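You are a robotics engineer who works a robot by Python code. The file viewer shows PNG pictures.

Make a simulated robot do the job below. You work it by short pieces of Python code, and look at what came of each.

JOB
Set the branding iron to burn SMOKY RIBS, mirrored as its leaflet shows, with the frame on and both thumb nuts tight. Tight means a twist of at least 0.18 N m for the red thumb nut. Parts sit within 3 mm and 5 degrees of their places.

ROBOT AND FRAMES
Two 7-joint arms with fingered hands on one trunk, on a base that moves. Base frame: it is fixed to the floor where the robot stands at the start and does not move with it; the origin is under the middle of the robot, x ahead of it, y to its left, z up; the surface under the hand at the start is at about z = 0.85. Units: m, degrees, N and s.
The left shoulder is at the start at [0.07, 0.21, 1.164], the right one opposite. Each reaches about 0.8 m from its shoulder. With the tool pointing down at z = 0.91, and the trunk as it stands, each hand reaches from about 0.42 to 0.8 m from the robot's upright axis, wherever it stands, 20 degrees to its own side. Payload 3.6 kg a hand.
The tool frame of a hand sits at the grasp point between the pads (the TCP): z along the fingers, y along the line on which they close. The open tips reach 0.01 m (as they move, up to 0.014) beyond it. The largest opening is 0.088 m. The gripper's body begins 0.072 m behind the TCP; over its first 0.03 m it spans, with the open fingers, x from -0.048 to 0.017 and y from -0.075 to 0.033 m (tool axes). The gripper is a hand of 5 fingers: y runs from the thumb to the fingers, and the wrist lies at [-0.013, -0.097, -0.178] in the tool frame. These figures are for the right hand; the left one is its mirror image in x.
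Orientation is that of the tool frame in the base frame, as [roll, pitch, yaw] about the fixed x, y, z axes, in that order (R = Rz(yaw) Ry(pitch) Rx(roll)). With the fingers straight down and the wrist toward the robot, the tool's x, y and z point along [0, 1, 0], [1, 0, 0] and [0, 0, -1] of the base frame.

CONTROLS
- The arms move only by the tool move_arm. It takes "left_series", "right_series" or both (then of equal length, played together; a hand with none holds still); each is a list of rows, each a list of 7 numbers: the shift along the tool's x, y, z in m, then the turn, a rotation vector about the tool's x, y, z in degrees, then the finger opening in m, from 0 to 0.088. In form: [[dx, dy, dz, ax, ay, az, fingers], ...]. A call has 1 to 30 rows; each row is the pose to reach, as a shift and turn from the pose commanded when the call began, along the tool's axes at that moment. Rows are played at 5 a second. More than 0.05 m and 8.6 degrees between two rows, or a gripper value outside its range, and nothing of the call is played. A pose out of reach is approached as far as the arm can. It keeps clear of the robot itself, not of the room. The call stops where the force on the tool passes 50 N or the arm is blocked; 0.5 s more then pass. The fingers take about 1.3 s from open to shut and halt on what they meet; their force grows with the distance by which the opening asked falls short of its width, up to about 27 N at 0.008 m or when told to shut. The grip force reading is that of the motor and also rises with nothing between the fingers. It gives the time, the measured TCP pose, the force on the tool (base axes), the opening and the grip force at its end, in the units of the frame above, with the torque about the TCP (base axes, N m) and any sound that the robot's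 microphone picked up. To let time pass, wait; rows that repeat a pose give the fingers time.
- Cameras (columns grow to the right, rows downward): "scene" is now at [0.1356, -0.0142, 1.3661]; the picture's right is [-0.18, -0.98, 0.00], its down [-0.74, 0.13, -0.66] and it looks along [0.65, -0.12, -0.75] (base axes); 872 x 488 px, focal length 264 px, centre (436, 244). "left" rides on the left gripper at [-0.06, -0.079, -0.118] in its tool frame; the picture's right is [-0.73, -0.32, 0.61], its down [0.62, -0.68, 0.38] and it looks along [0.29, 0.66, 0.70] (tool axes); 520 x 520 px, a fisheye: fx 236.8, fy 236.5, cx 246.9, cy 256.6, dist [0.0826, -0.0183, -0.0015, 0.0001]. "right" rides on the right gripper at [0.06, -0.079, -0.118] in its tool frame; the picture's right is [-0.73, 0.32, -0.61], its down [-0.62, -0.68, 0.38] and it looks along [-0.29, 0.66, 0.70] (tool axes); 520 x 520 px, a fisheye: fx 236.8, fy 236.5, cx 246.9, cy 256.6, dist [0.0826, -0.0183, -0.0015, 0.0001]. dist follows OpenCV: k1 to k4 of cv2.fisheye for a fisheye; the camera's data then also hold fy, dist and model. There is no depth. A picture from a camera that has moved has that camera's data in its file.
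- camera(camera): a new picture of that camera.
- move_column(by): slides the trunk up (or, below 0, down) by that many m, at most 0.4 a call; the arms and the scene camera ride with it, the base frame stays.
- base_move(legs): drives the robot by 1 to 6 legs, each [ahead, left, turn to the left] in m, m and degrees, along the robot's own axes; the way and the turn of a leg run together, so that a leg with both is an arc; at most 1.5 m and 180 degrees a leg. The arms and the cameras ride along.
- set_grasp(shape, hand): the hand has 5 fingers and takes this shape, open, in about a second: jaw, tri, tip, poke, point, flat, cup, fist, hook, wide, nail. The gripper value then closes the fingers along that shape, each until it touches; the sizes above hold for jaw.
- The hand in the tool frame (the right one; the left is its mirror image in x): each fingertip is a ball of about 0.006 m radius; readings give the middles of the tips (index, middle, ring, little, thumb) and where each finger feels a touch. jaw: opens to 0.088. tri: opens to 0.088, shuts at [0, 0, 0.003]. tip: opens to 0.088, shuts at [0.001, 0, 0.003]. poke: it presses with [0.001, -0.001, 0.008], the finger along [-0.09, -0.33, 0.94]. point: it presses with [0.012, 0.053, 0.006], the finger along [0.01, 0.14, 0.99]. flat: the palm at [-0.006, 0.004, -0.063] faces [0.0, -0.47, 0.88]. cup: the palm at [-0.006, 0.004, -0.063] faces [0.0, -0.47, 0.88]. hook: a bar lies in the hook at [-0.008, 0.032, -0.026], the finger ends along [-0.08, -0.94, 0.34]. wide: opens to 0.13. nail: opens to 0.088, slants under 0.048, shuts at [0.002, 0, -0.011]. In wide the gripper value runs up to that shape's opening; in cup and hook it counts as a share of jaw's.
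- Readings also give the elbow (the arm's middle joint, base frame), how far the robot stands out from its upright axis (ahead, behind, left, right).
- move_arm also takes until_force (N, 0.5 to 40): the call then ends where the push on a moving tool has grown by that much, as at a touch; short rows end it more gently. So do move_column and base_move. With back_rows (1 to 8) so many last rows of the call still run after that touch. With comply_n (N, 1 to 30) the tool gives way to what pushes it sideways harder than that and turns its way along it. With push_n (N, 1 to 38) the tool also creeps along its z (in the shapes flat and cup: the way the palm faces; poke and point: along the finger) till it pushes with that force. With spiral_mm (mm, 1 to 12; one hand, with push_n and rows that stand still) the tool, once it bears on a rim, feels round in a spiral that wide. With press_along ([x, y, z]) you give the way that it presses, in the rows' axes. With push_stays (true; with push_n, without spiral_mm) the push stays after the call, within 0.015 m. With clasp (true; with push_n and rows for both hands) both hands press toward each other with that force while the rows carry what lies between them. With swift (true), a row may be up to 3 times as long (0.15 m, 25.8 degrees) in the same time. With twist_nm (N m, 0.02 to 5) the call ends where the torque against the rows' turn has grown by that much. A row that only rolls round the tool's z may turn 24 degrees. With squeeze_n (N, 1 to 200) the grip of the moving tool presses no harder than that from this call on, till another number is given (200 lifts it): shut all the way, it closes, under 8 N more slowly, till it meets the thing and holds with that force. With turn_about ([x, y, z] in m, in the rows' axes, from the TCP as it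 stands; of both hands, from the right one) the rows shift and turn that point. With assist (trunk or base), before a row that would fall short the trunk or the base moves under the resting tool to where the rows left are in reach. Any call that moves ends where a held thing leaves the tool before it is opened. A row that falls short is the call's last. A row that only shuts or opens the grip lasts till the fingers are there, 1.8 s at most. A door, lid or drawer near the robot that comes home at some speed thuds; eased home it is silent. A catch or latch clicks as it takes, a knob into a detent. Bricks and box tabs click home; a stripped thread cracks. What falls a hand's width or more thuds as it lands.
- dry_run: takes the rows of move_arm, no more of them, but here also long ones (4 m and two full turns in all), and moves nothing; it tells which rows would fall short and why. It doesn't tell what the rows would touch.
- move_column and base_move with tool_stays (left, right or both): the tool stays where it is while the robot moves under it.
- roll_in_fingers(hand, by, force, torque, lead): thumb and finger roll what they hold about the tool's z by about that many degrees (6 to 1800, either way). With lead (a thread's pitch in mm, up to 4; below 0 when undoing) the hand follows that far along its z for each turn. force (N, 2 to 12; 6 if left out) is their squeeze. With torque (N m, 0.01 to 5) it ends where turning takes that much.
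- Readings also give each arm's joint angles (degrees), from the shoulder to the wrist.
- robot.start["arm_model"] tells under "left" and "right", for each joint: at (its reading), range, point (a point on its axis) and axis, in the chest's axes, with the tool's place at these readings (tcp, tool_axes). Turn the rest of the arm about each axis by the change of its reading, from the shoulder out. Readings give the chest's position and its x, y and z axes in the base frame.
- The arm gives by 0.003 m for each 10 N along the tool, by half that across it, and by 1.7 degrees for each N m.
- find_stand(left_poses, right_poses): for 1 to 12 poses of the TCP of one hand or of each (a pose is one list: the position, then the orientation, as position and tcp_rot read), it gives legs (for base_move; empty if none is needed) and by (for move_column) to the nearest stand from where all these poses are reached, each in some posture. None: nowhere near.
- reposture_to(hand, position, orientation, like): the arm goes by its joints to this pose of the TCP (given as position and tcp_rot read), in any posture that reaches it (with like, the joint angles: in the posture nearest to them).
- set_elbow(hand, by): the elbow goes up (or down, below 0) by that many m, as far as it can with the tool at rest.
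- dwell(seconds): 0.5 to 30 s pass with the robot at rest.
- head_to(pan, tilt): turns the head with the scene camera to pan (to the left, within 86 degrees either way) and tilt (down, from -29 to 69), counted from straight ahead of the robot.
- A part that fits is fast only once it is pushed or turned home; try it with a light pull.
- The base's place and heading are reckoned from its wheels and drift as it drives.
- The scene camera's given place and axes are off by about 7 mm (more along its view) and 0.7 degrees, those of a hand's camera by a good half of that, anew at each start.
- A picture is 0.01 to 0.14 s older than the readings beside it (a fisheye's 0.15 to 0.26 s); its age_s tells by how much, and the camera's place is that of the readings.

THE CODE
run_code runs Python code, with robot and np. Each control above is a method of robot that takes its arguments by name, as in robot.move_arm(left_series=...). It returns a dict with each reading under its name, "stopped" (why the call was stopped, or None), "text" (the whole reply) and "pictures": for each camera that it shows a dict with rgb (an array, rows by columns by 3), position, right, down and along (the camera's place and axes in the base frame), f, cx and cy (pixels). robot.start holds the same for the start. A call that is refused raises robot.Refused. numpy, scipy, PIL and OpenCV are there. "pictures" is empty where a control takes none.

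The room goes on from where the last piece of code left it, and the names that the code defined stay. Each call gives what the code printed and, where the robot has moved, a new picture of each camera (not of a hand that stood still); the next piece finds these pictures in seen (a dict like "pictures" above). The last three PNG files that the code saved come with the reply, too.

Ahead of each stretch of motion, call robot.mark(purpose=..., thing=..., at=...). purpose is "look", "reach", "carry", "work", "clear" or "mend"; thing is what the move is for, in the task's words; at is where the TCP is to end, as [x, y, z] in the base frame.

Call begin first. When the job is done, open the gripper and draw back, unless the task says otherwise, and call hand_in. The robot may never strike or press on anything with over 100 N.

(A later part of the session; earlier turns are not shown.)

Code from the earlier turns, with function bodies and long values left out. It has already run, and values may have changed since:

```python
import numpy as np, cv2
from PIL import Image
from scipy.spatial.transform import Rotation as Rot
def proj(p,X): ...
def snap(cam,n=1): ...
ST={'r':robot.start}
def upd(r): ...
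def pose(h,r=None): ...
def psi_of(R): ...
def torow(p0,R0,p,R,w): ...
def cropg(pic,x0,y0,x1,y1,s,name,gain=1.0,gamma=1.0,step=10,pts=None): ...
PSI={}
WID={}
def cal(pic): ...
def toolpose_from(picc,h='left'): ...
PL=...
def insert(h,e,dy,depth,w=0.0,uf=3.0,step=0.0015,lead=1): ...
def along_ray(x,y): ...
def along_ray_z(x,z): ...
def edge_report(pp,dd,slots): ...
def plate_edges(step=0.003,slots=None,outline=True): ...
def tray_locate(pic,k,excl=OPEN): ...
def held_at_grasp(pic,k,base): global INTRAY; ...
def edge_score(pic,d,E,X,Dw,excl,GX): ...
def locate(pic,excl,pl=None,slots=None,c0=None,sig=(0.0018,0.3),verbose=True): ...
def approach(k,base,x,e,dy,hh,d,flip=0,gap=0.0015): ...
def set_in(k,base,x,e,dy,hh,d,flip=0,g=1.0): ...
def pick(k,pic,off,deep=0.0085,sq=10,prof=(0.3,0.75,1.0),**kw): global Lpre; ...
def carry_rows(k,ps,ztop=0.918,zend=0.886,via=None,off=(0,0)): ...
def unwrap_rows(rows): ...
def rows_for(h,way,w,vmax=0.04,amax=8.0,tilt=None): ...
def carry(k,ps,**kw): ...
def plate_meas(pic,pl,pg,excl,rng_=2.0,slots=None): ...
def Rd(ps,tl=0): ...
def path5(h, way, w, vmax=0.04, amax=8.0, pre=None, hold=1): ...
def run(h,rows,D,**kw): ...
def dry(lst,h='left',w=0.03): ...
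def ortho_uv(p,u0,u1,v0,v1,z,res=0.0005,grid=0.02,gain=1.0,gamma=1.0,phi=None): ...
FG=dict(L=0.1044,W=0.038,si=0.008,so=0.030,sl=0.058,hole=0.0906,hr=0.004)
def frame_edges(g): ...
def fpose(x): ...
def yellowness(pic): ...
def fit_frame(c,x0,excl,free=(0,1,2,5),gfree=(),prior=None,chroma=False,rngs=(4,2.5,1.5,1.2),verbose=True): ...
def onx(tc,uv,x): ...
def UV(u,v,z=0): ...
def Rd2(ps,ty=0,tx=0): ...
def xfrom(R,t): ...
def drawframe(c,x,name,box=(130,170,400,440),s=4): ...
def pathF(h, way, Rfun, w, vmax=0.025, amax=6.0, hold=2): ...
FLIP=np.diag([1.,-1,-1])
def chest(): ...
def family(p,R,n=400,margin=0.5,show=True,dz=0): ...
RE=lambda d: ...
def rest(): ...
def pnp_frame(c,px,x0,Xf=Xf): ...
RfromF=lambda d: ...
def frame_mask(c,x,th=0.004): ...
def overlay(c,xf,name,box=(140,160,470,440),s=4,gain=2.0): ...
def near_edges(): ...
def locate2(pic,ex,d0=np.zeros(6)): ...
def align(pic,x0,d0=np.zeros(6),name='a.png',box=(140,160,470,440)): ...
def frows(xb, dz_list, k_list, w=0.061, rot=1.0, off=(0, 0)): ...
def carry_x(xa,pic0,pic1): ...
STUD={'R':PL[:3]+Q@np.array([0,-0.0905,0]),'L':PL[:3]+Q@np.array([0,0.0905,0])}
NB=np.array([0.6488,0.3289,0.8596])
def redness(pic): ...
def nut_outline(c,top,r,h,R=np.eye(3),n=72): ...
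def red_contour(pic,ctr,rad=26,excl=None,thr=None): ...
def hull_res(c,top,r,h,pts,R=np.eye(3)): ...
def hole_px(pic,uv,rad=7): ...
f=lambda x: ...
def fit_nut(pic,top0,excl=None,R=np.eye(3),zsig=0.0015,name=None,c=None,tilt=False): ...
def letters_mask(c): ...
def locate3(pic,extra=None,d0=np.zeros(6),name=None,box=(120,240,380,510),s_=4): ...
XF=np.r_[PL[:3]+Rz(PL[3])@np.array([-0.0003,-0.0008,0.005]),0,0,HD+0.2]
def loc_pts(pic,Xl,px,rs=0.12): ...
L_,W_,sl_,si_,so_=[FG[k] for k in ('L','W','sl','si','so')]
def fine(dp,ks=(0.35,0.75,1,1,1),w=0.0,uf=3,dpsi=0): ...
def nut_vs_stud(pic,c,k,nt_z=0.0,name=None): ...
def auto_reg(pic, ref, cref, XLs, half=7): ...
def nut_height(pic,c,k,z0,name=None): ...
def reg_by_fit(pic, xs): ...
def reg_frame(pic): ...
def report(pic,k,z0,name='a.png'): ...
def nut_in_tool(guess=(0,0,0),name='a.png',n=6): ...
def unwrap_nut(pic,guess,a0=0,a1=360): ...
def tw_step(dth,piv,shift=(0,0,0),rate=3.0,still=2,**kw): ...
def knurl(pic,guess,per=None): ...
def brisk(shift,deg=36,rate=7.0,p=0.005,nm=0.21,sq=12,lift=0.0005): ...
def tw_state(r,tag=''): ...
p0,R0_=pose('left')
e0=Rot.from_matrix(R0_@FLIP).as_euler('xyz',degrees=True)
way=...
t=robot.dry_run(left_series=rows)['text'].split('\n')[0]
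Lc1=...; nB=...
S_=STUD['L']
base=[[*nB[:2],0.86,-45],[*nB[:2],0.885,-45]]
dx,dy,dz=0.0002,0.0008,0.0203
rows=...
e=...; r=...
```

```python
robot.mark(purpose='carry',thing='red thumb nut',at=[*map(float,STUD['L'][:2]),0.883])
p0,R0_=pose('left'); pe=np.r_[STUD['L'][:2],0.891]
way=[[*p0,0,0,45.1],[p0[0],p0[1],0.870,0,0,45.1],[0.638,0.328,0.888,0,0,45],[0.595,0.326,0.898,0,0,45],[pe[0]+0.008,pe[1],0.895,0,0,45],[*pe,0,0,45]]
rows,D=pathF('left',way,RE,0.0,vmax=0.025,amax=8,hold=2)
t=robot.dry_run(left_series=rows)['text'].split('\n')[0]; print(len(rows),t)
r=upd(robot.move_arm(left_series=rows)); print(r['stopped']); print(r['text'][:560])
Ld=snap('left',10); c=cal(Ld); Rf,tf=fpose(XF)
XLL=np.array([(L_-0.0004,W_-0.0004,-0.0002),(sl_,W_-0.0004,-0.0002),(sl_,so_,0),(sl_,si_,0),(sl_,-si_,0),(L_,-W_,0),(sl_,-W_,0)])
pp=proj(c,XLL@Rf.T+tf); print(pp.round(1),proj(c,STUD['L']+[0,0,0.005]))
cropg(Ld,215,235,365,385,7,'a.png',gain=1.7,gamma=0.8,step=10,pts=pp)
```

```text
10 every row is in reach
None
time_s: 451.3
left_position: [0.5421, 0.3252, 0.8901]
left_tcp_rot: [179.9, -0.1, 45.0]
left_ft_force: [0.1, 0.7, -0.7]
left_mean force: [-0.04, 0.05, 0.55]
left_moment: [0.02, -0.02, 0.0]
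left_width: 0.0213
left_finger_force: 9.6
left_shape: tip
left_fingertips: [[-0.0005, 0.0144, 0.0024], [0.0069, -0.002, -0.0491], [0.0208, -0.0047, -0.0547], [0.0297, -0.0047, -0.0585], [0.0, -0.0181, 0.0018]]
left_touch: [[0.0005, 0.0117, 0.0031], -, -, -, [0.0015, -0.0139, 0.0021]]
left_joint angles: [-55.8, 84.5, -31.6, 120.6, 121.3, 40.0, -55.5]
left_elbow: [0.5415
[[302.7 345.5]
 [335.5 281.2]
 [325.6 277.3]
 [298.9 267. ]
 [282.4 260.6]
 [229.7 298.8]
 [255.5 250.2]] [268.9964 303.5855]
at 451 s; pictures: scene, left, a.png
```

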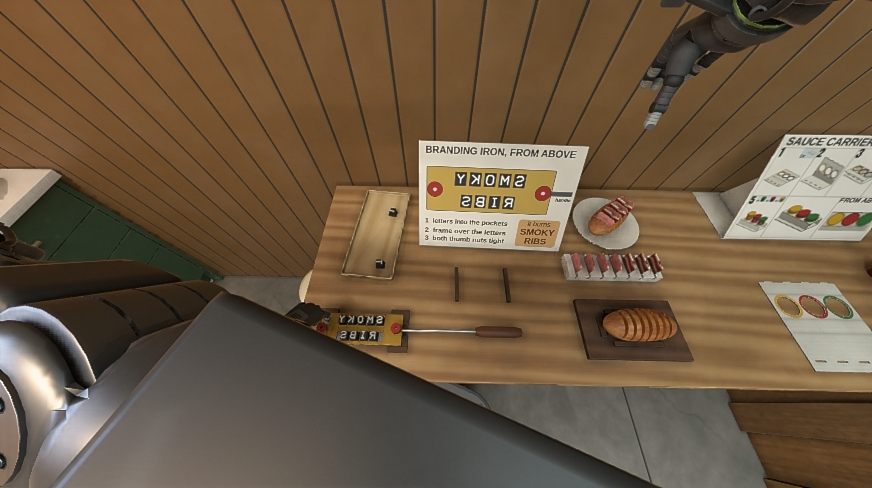

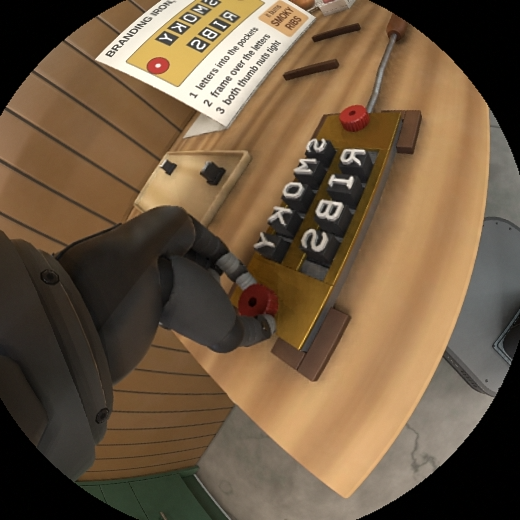

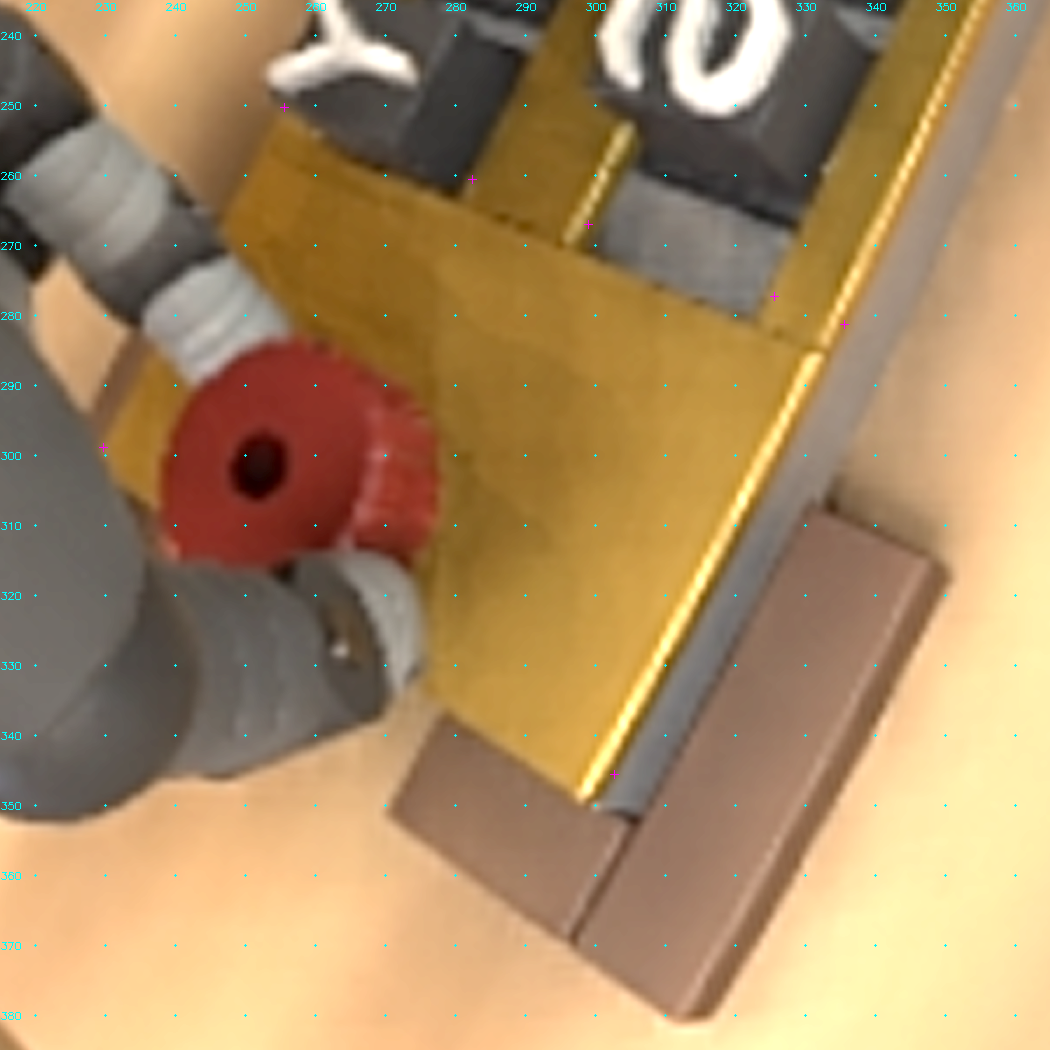

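```python
c=cal(Lc1); pp=proj(c,XLL@Rf.T+tf); print(pp.round(1),proj(c,STUD['L']+[0,0,0.005]),proj(c,STUD['L']+[0,0,0.0122]))
cropg(Lc1,345,240,520,395,6,'a.png',gain=1.3,gamma=0.9,step=10,pts=pp)
cropg(Lc1,412,304,452,344,20,'b.png',gain=1.3,gamma=0.9,step=5)
```

```text
[[494.  375.7]
 [522.  284.5]
 [509.5 279.9]
 [470.4 266.8]
 [442.4 258.2]
 [360.  317. ]
 [391.2 243.7]] [435.204  321.7242] [436.3151 319.3238]
at 451 s; pictures: a.png, b.png
```

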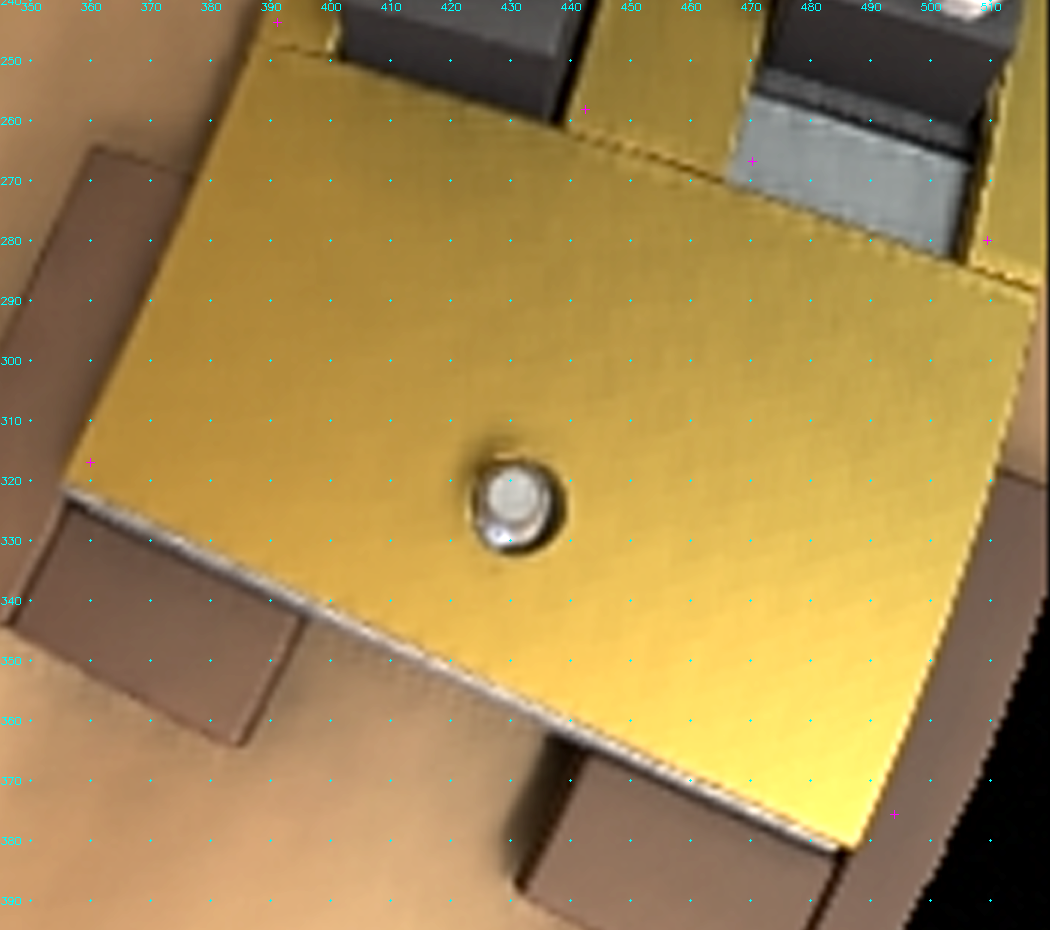

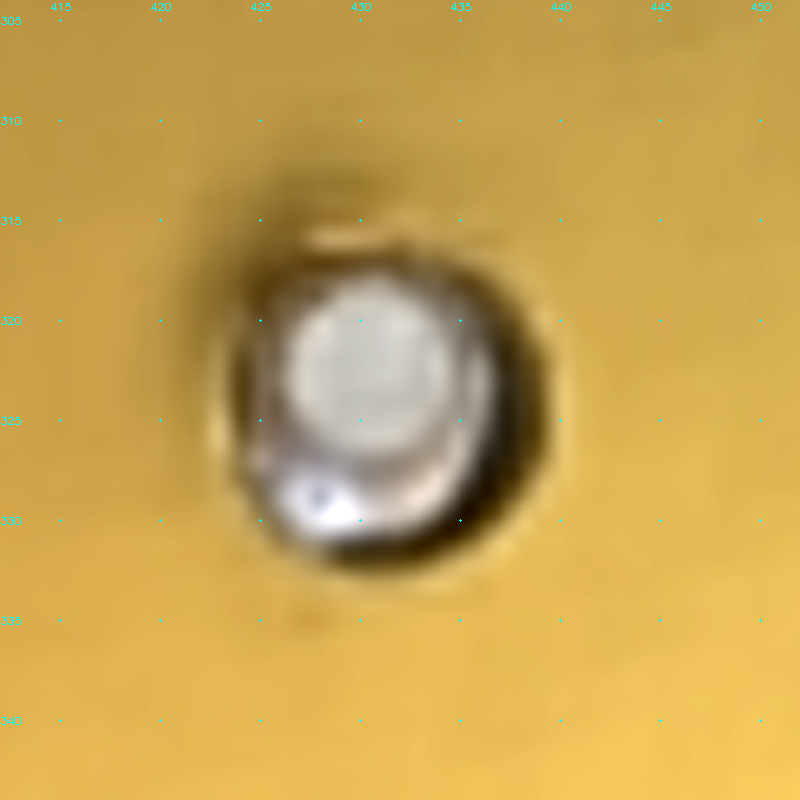

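```python
Rf,tf=fpose(XF); SL=tf+Rf@np.array([FG['hole']+0.00055,-0.0009,0]); STUD['L']=np.r_[SL[:2],PL[2]]
XLL2=np.array([(L_-0.0004,W_-0.0004,-0.0002),(sl_,W_-0.0004,-0.0002),(sl_,so_,0),(sl_,si_-0.0003,-0.0002),(sl_,-si_,0)])
cd,dD=loc_pts(Ld,XLL2,[(298.2,348.9),(331.8,284.7),(322.7,281.3),(295.7,270.2),(279.8,263.4)])
e,top,Rn=nut_vs_stud(Ld,cd,'L',nt_z=0.0006,name='a.png')
```

```text
d [-1.9 -3.1 -0.3] [-0.03  0.    0.36] res px [ 0.4 -0.   0.2  0.4 -0.5 -0.3  0.  -0.1 -0.2  0.1]
nut top [0.5394 0.3251 0.8877] tilt [ 0.4 -0.4] n 72 med res 0.34
nut top in tool [ 0.7 -1.   0.6] bottom - stud tip (base xyz) mm [-4.7  1.4  3.6]
at 451 s; pictures: a.png
```

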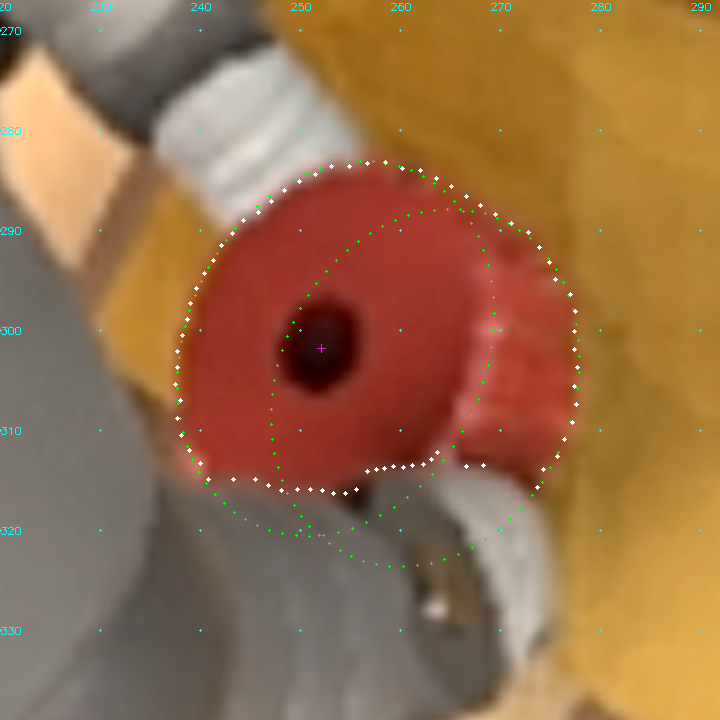

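```python
r=fine([0.0046,-0.0016,-0.001])
Ld2=snap('left',10)
cd2,dD2=auto_reg(Ld2,Ld,cd,XLL2,half=5)
e,top,Rn=nut_vs_stud(Ld2,cd2,'L',nt_z=0.0006,name='a.png')
```

```text
None [0.546, 0.3244, 0.8892] [179.9, -0.1, 45.0] w 0.0213 F [0.3, 0.6, 0.3]
tracked [0, 1, 2, 3, 4]
d [-1.7 -2.5 -1.4] [-0.02  0.01  0.19] res px [ 0.2  0.  -0.1  0.1 -0.1 -0.1  0.  -0.1 -0.1  0.1]
nut top [0.5441 0.3244 0.8861] tilt [ 2.2 -0.1] n 72 med res 0.27
nut top in tool [ 0.7 -0.8  0.6] bottom - stud tip (base xyz) mm [-0.1  0.8  2. ]
at 453 s; pictures: scene, left, a.png
```

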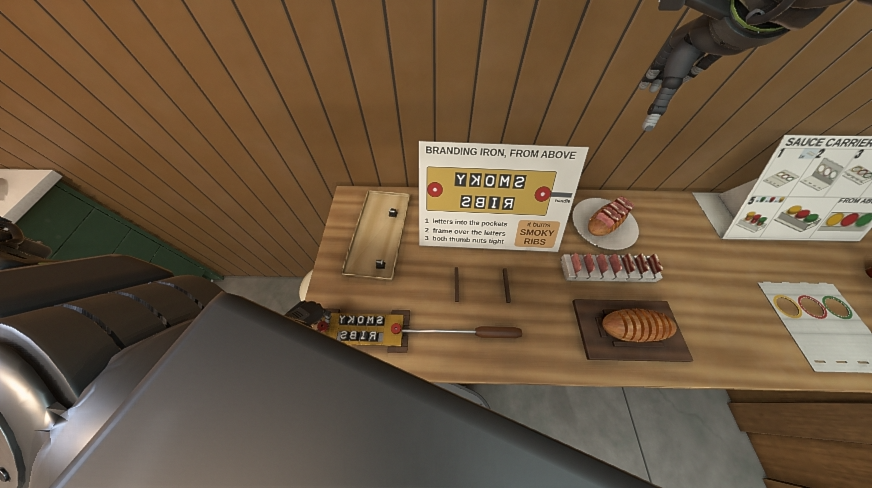

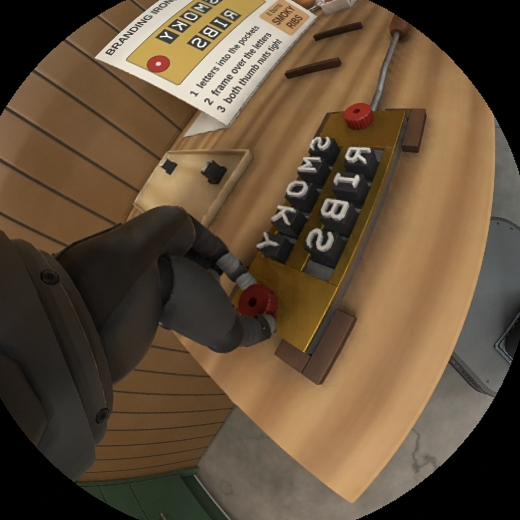

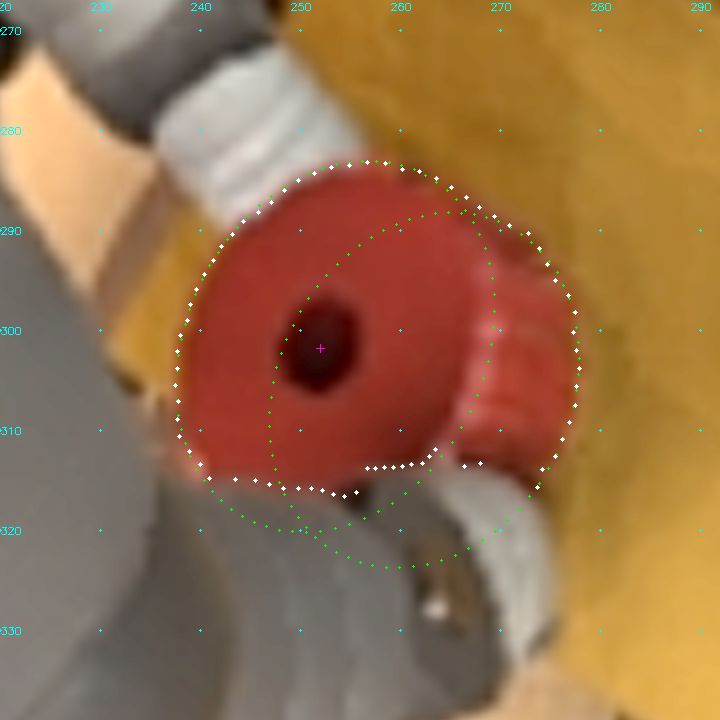

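```python
robot.mark(purpose='carry',thing='red thumb nut',at=[0.5462,0.3237,0.884])
r=insert('left',(0.0002,-0.0007),0,0.008,w=0.0,uf=2.5,step=0.001)
pic=snap('left',6)
try:
    c=auto_reg(pic,Ld,cd,XLL2,half=5)
    print(type(c))
    e,top,Rn=nut_vs_stud(pic,c,'L',nt_z=0.0006,name='a.png')
except Exception as ex:
    import traceback; traceback.print_exc()
Le=pic
```

```text
stop stopped in row 9 (left hand): the force on the tool changed by as much as was asked; the commanded pose now lies on the row's line, as far along as the tool got pos [0.548, 0.3225, 0.883] sank mm 6.2 w 0.0211 F [-0.9, 0.3, -0.4] []
tracked [0, 1, 2, 4]
d [-2.8 -0.8 -0.5] [0.   0.02 0.25] res px [-0.1  0.   0.2 -0.5 -0.1  0.2 -0.   0.3]
<class 'tuple'>
Traceback (most recent call last):
  File "code182", line 7, in <module>
    e,top,Rn=nut_vs_stud(pic,c,'L',nt_z=0.0006,name='a.png')
             ~~~~~~~~~~~^^^^^^^^^^^^^^^^^^^^^^^^^^^^^^^^^^^^
  File "code142", line 2, in nut_vs_stud
    pc,Rc=toolpose_from(c); top0=pc+Rc@np.array([0.0,0.0004,nt_z])
          ~~~~~~~~~~~~~^^^
  File "code24", line 4, in toolpose_from
    tc=toolcam(h,DM); R=camR(picc)@camR(tc).T; return np.array(picc['position'])-R@tc['position'],R
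                        ~~~~^^^^^^
  File "code2", line 5, in camR
    M=np.array([p['right'],p['down'],p['along']],float).T
                ~^^^^^^^^^
TypeError: tuple indices must be integers or slices, not str
at 455 s; pictures: scene, left
```

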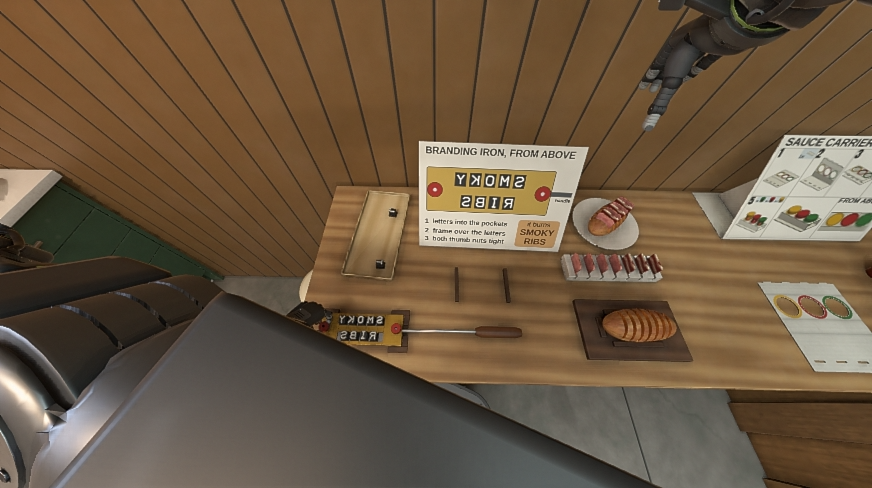

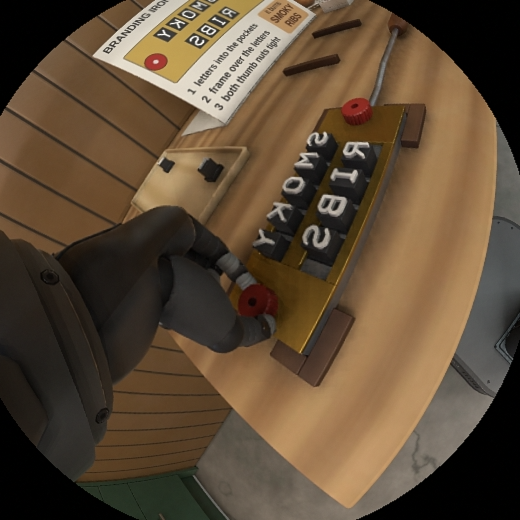

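```python
print([type(x) for x in c])
cc=[x for x in c if isinstance(x,dict)][0]
e,top,Rn=nut_vs_stud(Le,cc,'L',nt_z=0.0006,name='a.png')
print(top, nut_height(Le,cc,'L',0.884))
print(ST['r']['left_fingertips'],ST['r']['left_touch'])
```

```text
[<class 'dict'>, <class 'numpy.ndarray'>]
nut top [0.5441 0.3238 0.8808] tilt [-0.4 -1.4] n 72 med res 0.34
nut top in tool [ 0.8 -1.   0.6] bottom - stud tip (base xyz) mm [ 0.1 -0.  -3.3]
nut top [0.5439 0.3239 0.8813] tilt [-0. -0.] n 72 med res 0.32
on the stud axis: top z 0.8816 (res px [ 0.2 -0.4]); over the frame 15.3 mm
[0.5441 0.3238 0.8808] 0.8815713177157389
[[-0.0005, 0.0144, 0.0024], [0.0069, -0.002, -0.0491], [0.0208, -0.0047, -0.0547], [0.0297, -0.0047, -0.0585], [0.0, -0.0181, 0.0018]] [[-0.0004, 0.0117, 0.0028], None, None, None, [0.0008, -0.0136, 0.0019]]
at 455 s; pictures: a.png
```

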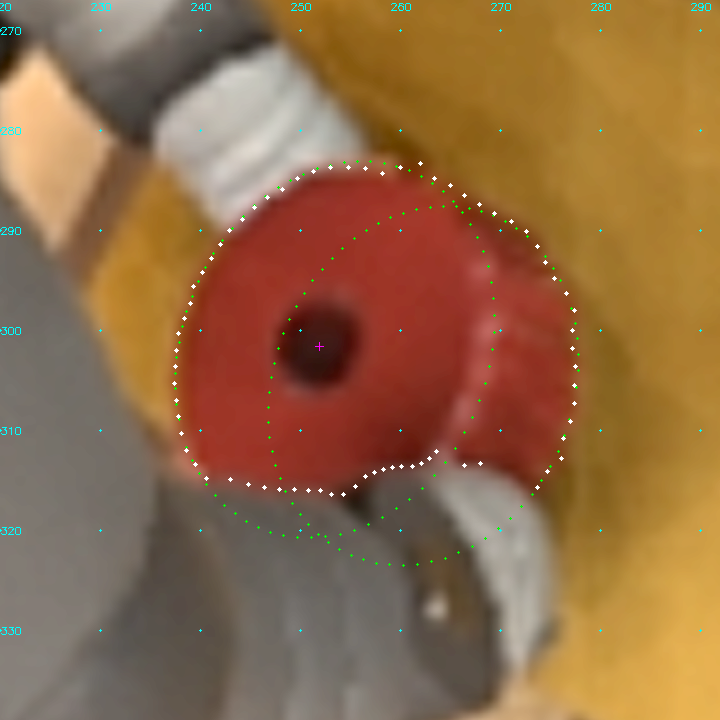

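```python
robot.mark(purpose='work',thing='red thumb nut',at=[0.548,0.3225,0.880])
r=upd(robot.roll_in_fingers(hand='left',by=980,force=6,lead=1.1))
print(r['text'][:1500])
pic=snap('left',6)
cc,_=auto_reg(pic,Ld,cd,XLL2,half=5)
z=nut_height(pic,cc,'L',0.8785,name='a.png')
Lf=pic
```

```text
time_s: 512.5
left_position: [0.548, 0.324, 0.8796]
left_tcp_rot: [179.9, -0.1, 45.0]
left_ft_force: [0.0, 0.0, 0.7]
left_moment: [-0.01, 0.01, 0.01]
left_width: 0.0307
left_finger_force: 0.0
left_shape: tip
left_fingertips: [[-0.0014, 0.0207, 0.003], [0.0069, -0.0024, -0.0436], [0.0213, -0.0055, -0.0494], [0.0307, -0.0063, -0.0541], [0.0012, -0.0222, 0.0016]]
left_joint angles: [-45.8, 82.4, -39.9, 117.8, 121.7, 38.1, -56.2]
left_elbow: [0.5389, 0.5258, 1.3196]
right_position: [0.5986, -0.2749, 1.341]
right_tcp_rot: [-179.9, 0.1, 54.6]
right_ft_force: [-0.5, -0.1, 0.1]
right_moment: [0.02, 0.03, -0.02]
right_width: 0.0878
right_finger_force: 0.0
right_shape: jaw
right_fingertips: [[0.0045, 0.0494, 0.0016], [-0.009, 0.05, 0.0031], [-0.0225, 0.0499, 0.0], [-0.0359, 0.0485, -0.0161], [0.0001, -0.0502, 0.0007]]
right_joint angles: [126.2, 34.1, -110.6, 100.9, -94.8, 69.6, -112.2]
right_elbow: [0.2344, -0.3292, 1.5248]
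trunk travel left (down, up): [-0.91, 0.03]
robot x, y, heading: [0.208, 0.1312, -35.2]
stands out: [0.623, 0.267, 0.582, 0.43]
chest position: [0.2075, 0.1353, 1.3748]
chest axes: [[0.8147, -0.5799, -0.0016], [0.5799, 0.8147, -0.0009], [0.0019, -0.0002, 1.0]]
head pan, tilt: [21.9, 58.0]
fingers rolled: 978.0
strokes: 29
tracked [0, 1, 2, 3, 4]
d [-2.4 -0.9 -1. ] [-0.01  0.01  0.25] res px [ 0.1  0.  -0.2 -0.   0.2  0.1  0.1 -0.2 -0.2  0.3]
nut top [0.5445 0.3237 0.8767] tilt [-0. -0.] n 72 med res 0.26
on the stud axis: top z 0.8778 (res px [ 0.1 -0.3]); over the frame 11.6 mm
at 512 s; pictures: scene, left, a.png
```

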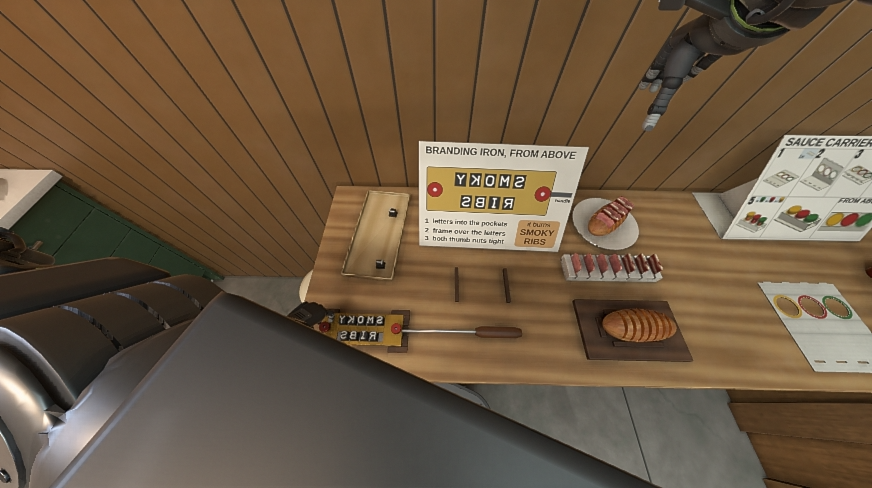

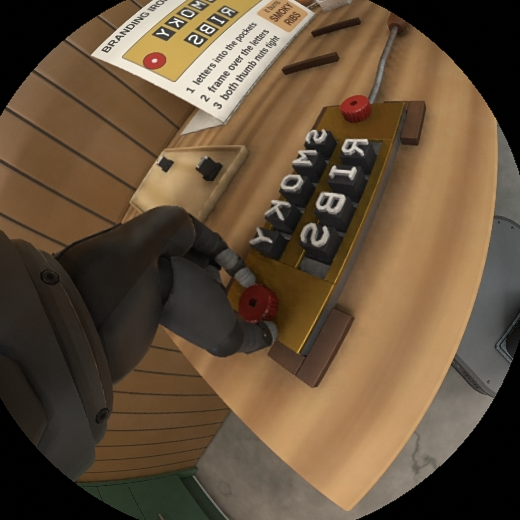

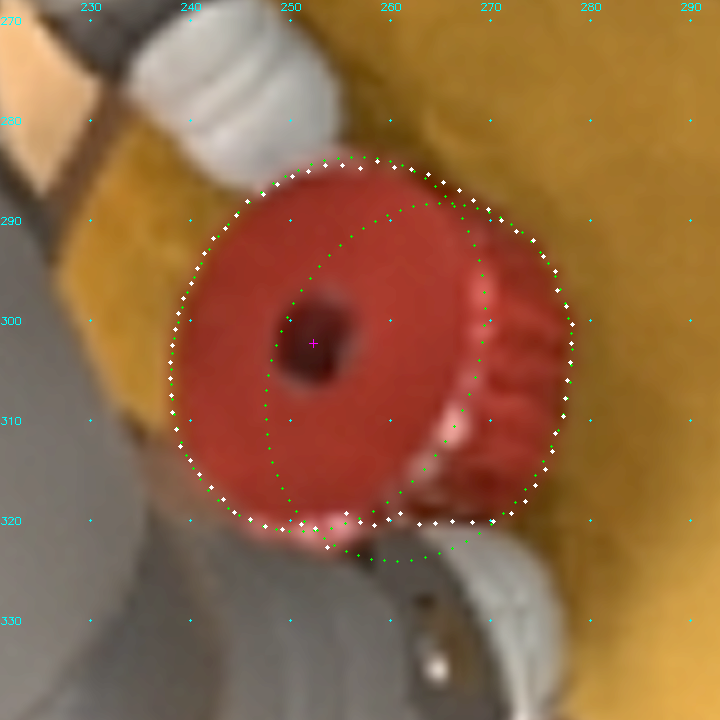

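```python
r=upd(robot.roll_in_fingers(hand='left',by=420,force=6,lead=0.8))
print([l for l in r['text'].split('\n') if not l.startswith(('right','chest','head','stands','robot','trunk'))])
pic=snap('left',6)
cc,_=auto_reg(pic,Ld,cd,XLL2,half=5)
z=nut_height(pic,cc,'L',0.8775,name='a.png')
Lg=pic
```

```text
['time_s: 568.2', 'left_position: [0.5391, 0.3245, 0.8823]', 'left_tcp_rot: [-179.8, 0.7, 81.6]', 'left_ft_force: [1.9, -0.3, 1.0]', 'left_mean force: [0.78, -0.05, -0.25]', 'left_moment: [0.01, -0.01, -0.01]', 'left_width: 0.0297', 'left_finger_force: 0.1', 'left_shape: tip', 'left_fingertips: [[-0.0002, 0.0234, 0.0037], [0.0063, -0.0026, -0.0402], [0.0212, -0.0053, -0.0476], [0.0311, -0.0069, -0.0533], [-0.0003, -0.0207, 0.0018]]', 'left_touch: [[-0.0002, 0.0183, 0.0042], -, -, -, -]', 'left_joint angles: [-43.2, 73.9, -41.7, 124.4, 143.3, 61.5, -52.5]', 'left_elbow: [0.5067, 0.5312, 1.2858]', 'fingers rolled: 420.0', 'strokes: 12']
tracked [0, 3, 4]
d [-0.4  0.  -2.3] [-0.    0.    0.15] res px [ 0.  -0.1  0.5 -0.1 -0.5  0.2]
nut top [0.5445 0.3248 0.876 ] tilt [-0.  0.] n 72 med res 0.22
on the stud axis: top z 0.8779 (res px [ 0.6 -1.2]); over the frame 11.7 mm
at 568 s; pictures: scene, left, a.png
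```

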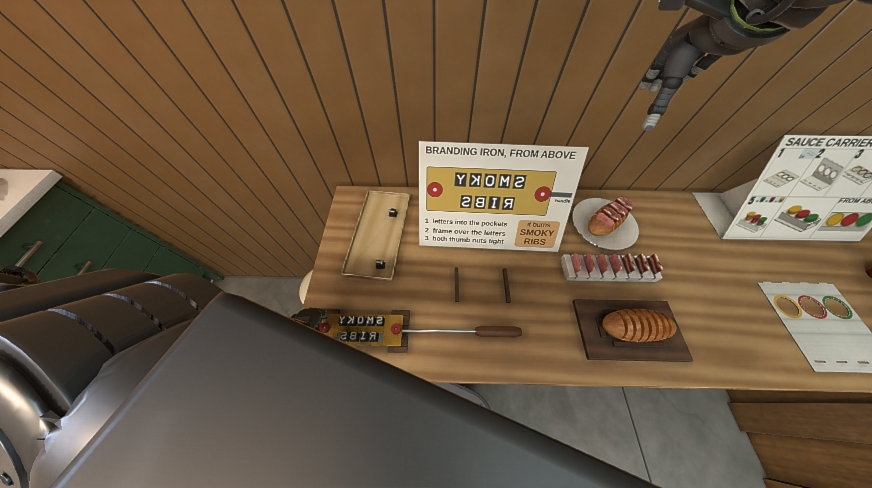

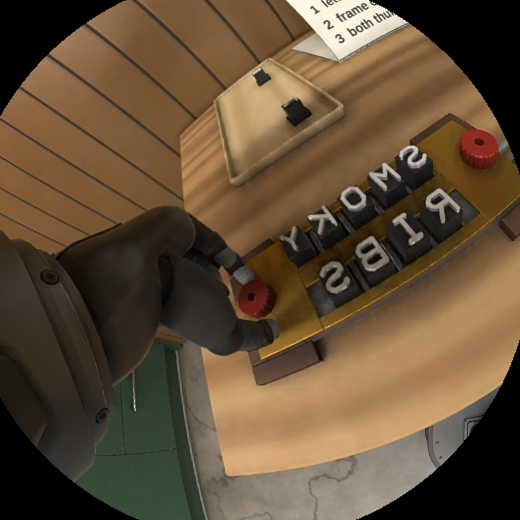

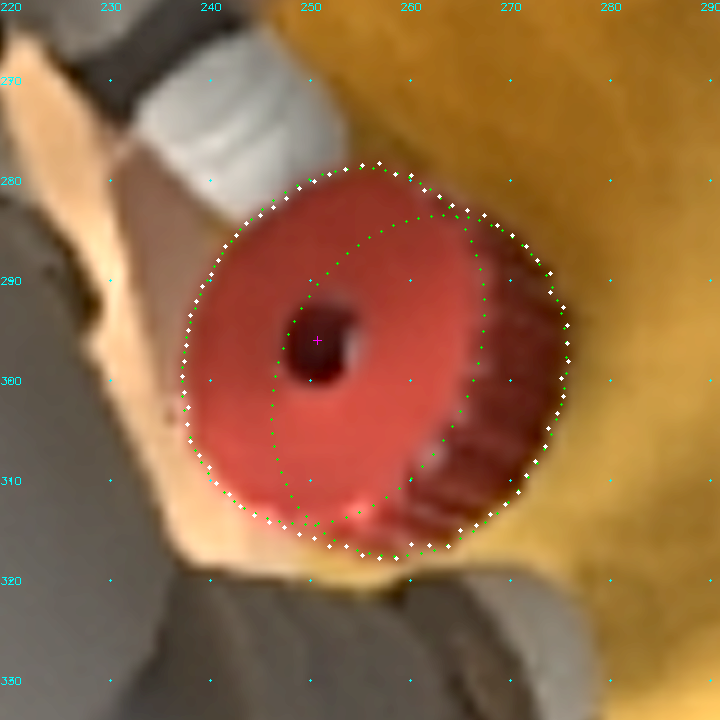

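```python
print(r['text']); print(r['stopped'])
e,pic=nut_in_tool((0,0.004,0.003))
print(PSI, psi_of(pose('left')[1]) if True else None)
Image.fromarray(cv2.resize(pic['rgb'][100:420,180:520],None,fx=3,fy=3,interpolation=cv2.INTER_CUBIC)).save('b.png')
```

```text
time_s: 568.2
left_position: [0.5391, 0.3245, 0.8823]
left_tcp_rot: [-179.8, 0.7, 81.6]
left_ft_force: [1.9, -0.3, 1.0]
left_mean force: [0.78, -0.05, -0.25]
left_moment: [0.01, -0.01, -0.01]
left_width: 0.0297
left_finger_force: 0.1
left_shape: tip
left_fingertips: [[-0.0002, 0.0234, 0.0037], [0.0063, -0.0026, -0.0402], [0.0212, -0.0053, -0.0476], [0.0311, -0.0069, -0.0533], [-0.0003, -0.0207, 0.0018]]
left_touch: [[-0.0002, 0.0183, 0.0042], -, -, -, -]
left_joint angles: [-43.2, 73.9, -41.7, 124.4, 143.3, 61.5, -52.5]
left_elbow: [0.5067, 0.5312, 1.2858]
right_position: [0.5988, -0.2751, 1.3408]
right_tcp_rot: [-179.9, 0.1, 54.6]
right_ft_force: [-0.6, -0.5, 0.4]
right_mean force: [-0.08, 0.06, 0.12]
right_moment: [0.01, -0.02, 0.0]
right_width: 0.0878
right_finger_force: 0.0
right_shape: jaw
right_fingertips: [[0.0045, 0.0494, 0.0016], [-0.009, 0.05, 0.0031], [-0.0225, 0.0499, 0.0], [-0.0359, 0.0485, -0.0161], [0.0001, -0.0502, 0.0007]]
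right_joint angles: [126.2, 34.1, -110.6, 100.9, -94.8, 69.6, -112.2]
right_elbow: [0.2344, -0.3292, 1.5248]
trunk travel left (down, up): [-0.91, 0.03]
robot x, y, heading: [0.208, 0.1312, -35.2]
stands out: [0.623, 0.267, 0.574, 0.43]
chest position: [0.2077, 0.1351, 1.3749]
chest axes: [[0.8147, -0.5799, -0.0018], [0.5799, 0.8147, -0.0009], [0.002, -0.0003, 1.0]]
head pan, tilt: [21.9, 58.0]
fingers rolled: 420.0
strokes: 12
None
nut top [0.545  0.3245 0.8783] tilt [-0.  0.] n 72 med res 0.19
nut in tool [2.1 5.6 4.6]
{'left': -45} -8.402443410089655
at 568 s; pictures: a.png, b.png
```

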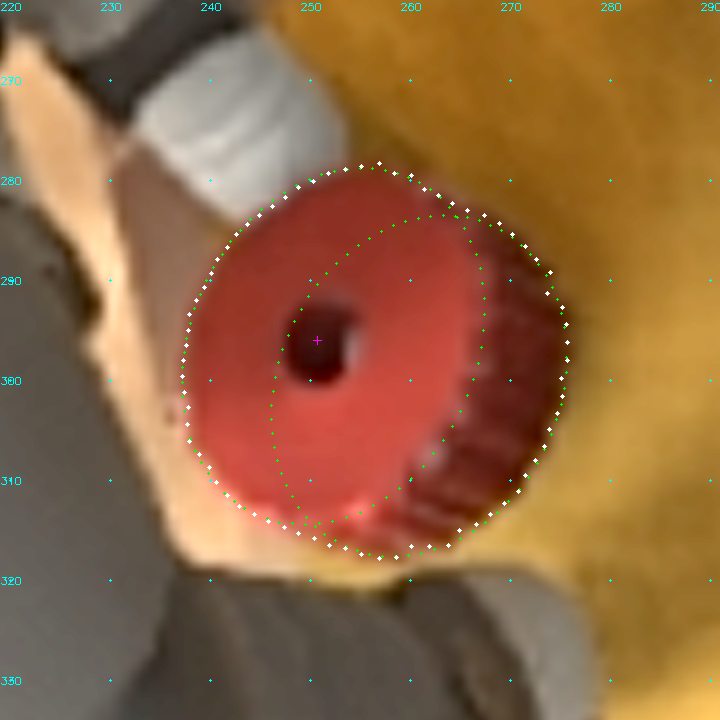

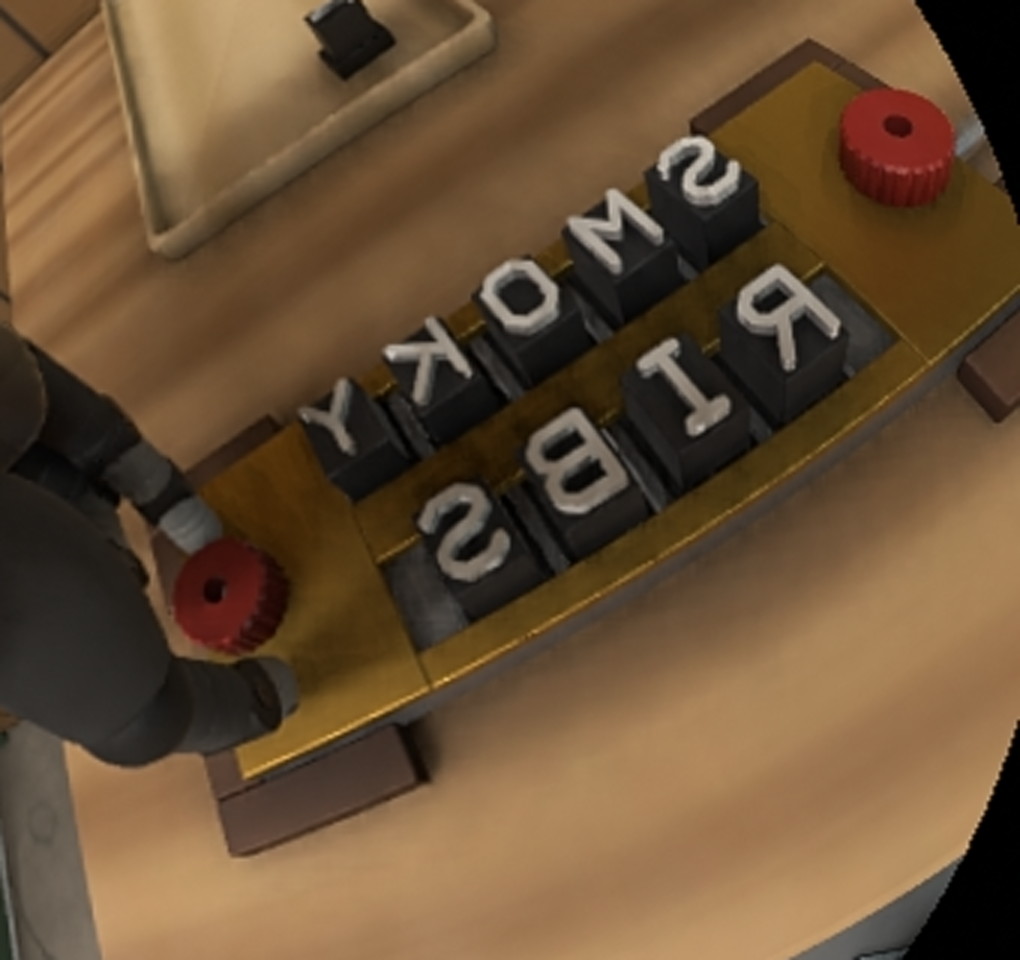

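```python
p0,R0=pose('left'); tgt=p0+R0@np.array([e[0],e[1]-0.0008,0]); 
robot.mark(purpose='reach',thing='red thumb nut',at=[float(tgt[0]),float(tgt[1]),0.877])
Rt=Rd(-15); print(Rt.round(2), R0.round(2))
from scipy.spatial.transform import Slerp
sl=Slerp([0,1],Rot.from_matrix([R0,Rt]))
rows=[]
for kx,kz,kr in [(0.5,0.0,0.0),(0.9,0.003,0.2),(1,0.009,0.55),(1,0.014,0.85),(1,0.016,1.0)]:
    p=p0+(tgt-p0)*kx; p[2]=p0[2]+kz
    rows.append(torow(p0,R0,p,sl(kr).as_matrix(),0.035))
print(np.round(rows,4))
r=upd(robot.move_arm(left_series=rows)); print(r['stopped'],r['left_position'],r['left_tcp_rot'],r['left_ft_force'])
PSI['left']=-15
if not r['stopped']:
    r=upd(robot.set_grasp(shape='tri',hand='left')); print(r['stopped'],r['left_position'],r['left_tcp_rot'],r['left_ft_force'],r['left_fingertips'],r.get('left_touch'))
    e,pic=nut_in_tool((0,0.0008,0.0206))
```

```text
[[ 0.26  0.97  0.  ]
 [ 0.97 -0.26 -0.  ]
 [ 0.    0.   -1.  ]] [[ 0.15  0.99 -0.01]
 [ 0.99 -0.15 -0.01]
 [-0.01 -0.   -1.  ]]
[[ 0.001   0.0024 -0.      0.      0.      0.      0.035 ]
 [ 0.0018  0.0043 -0.003  -0.0319  0.1421  1.3197  0.035 ]
 [ 0.0019  0.0048 -0.009  -0.0877  0.3909  3.6293  0.035 ]
 [ 0.0019  0.0048 -0.014  -0.1355  0.6041  5.6089  0.035 ]
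 [ 0.0019  0.0048 -0.016  -0.1595  0.7107  6.5987  0.035 ]]
None [0.545, 0.3255, 0.8978] [-179.9, 0.0, 75.2] [-0.3, -0.1, -0.1]
None [0.545, 0.3254, 0.8979] [-179.9, 0.0, 75.1] [0.2, 0.1, 0.1] [[-0.0064, 0.0483, 0.0028], [0.0075, 0.0456, 0.0041], [0.0213, -0.0055, -0.0476], [0.031, -0.0068, -0.0521], [-0.0002, -0.0502, 0.0008]] None
nut top [0.5442 0.3252 0.8779] tilt [0. 0.] n 72 med res 0.15
nut in tool [-0.   0.9 19.3]
at 574 s; pictures: scene, left, a.png
```

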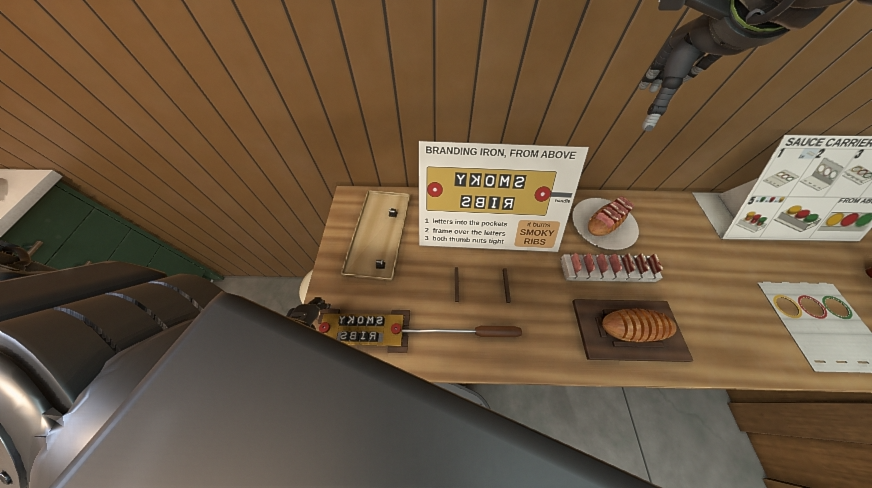

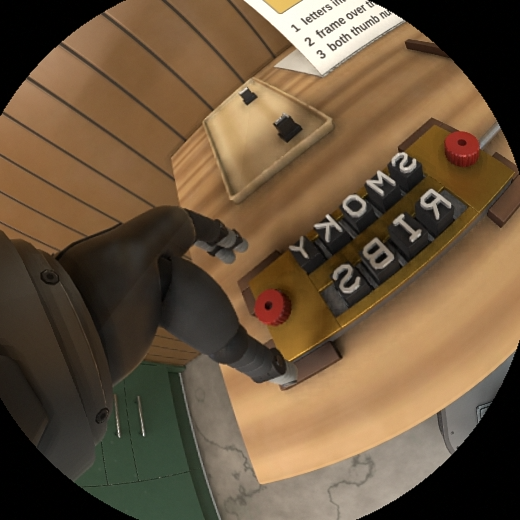

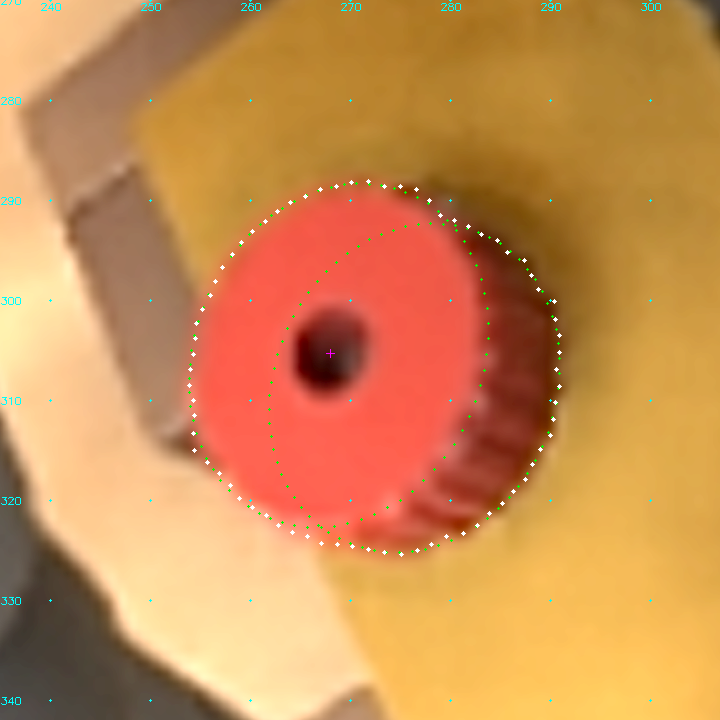

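```python
rows=[[0,0,z,0,0,0,w] for z,w in [(0.001,0.072),(0.003,0.058),(0.005,0.045),(0.007,0.034),(0.009,0.034)]]
r=upd(robot.move_arm(left_series=rows)); print(r['stopped'],r['left_position'],r['left_width'],r['left_fingertips'],r.get('left_touch'))
e,pic=nut_in_tool((0,0.0008,0.0105))
assert abs(e[0])<0.003 and abs(e[1])<0.004
dx,dy=float(e[0]),float(e[1]-0.0008)
rows=[[dx*min(1,i/2),dy*min(1,i/2),0.0015*i,0,0,0,0.031] for i in range(1,9)]
r=upd(robot.move_arm(left_series=rows,until_force=2.5)); print(r['stopped'],r['left_position'],r['left_width'],r['left_ft_force'],r['left_fingertips'],r.get('left_touch'))
e,pic=nut_in_tool((0,0.0008,-0.001))
```

```text
None [0.5456, 0.3265, 0.8895] 0.0336 [[-0.0073, 0.0222, 0.0033], [0.0083, 0.0224, 0.0028], [0.0213, -0.0055, -0.0476], [0.0302, -0.007, -0.0517], [0.0002, -0.0232, 0.0017]] None
nut top [0.5453 0.3256 0.8777] tilt [0. 0.] n 72 med res 0.3
nut in tool [-0.2  0.8 11. ]
None [0.5443, 0.3249, 0.8775] 0.032 [0.3, 0.1, 2.1] [[-0.007, 0.0206, 0.0032], [0.0068, 0.0207, 0.003], [0.0221, -0.0062, -0.0457], [0.0312, -0.0063, -0.0521], [0.0003, -0.0224, 0.0022]] None
nut top [0.5444 0.3253 0.8775] tilt [0. 0.] n 72 med res 0.19
nut in tool [0.2 0.9 0. ]
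at 580 s; pictures: scene, left, a.png
```

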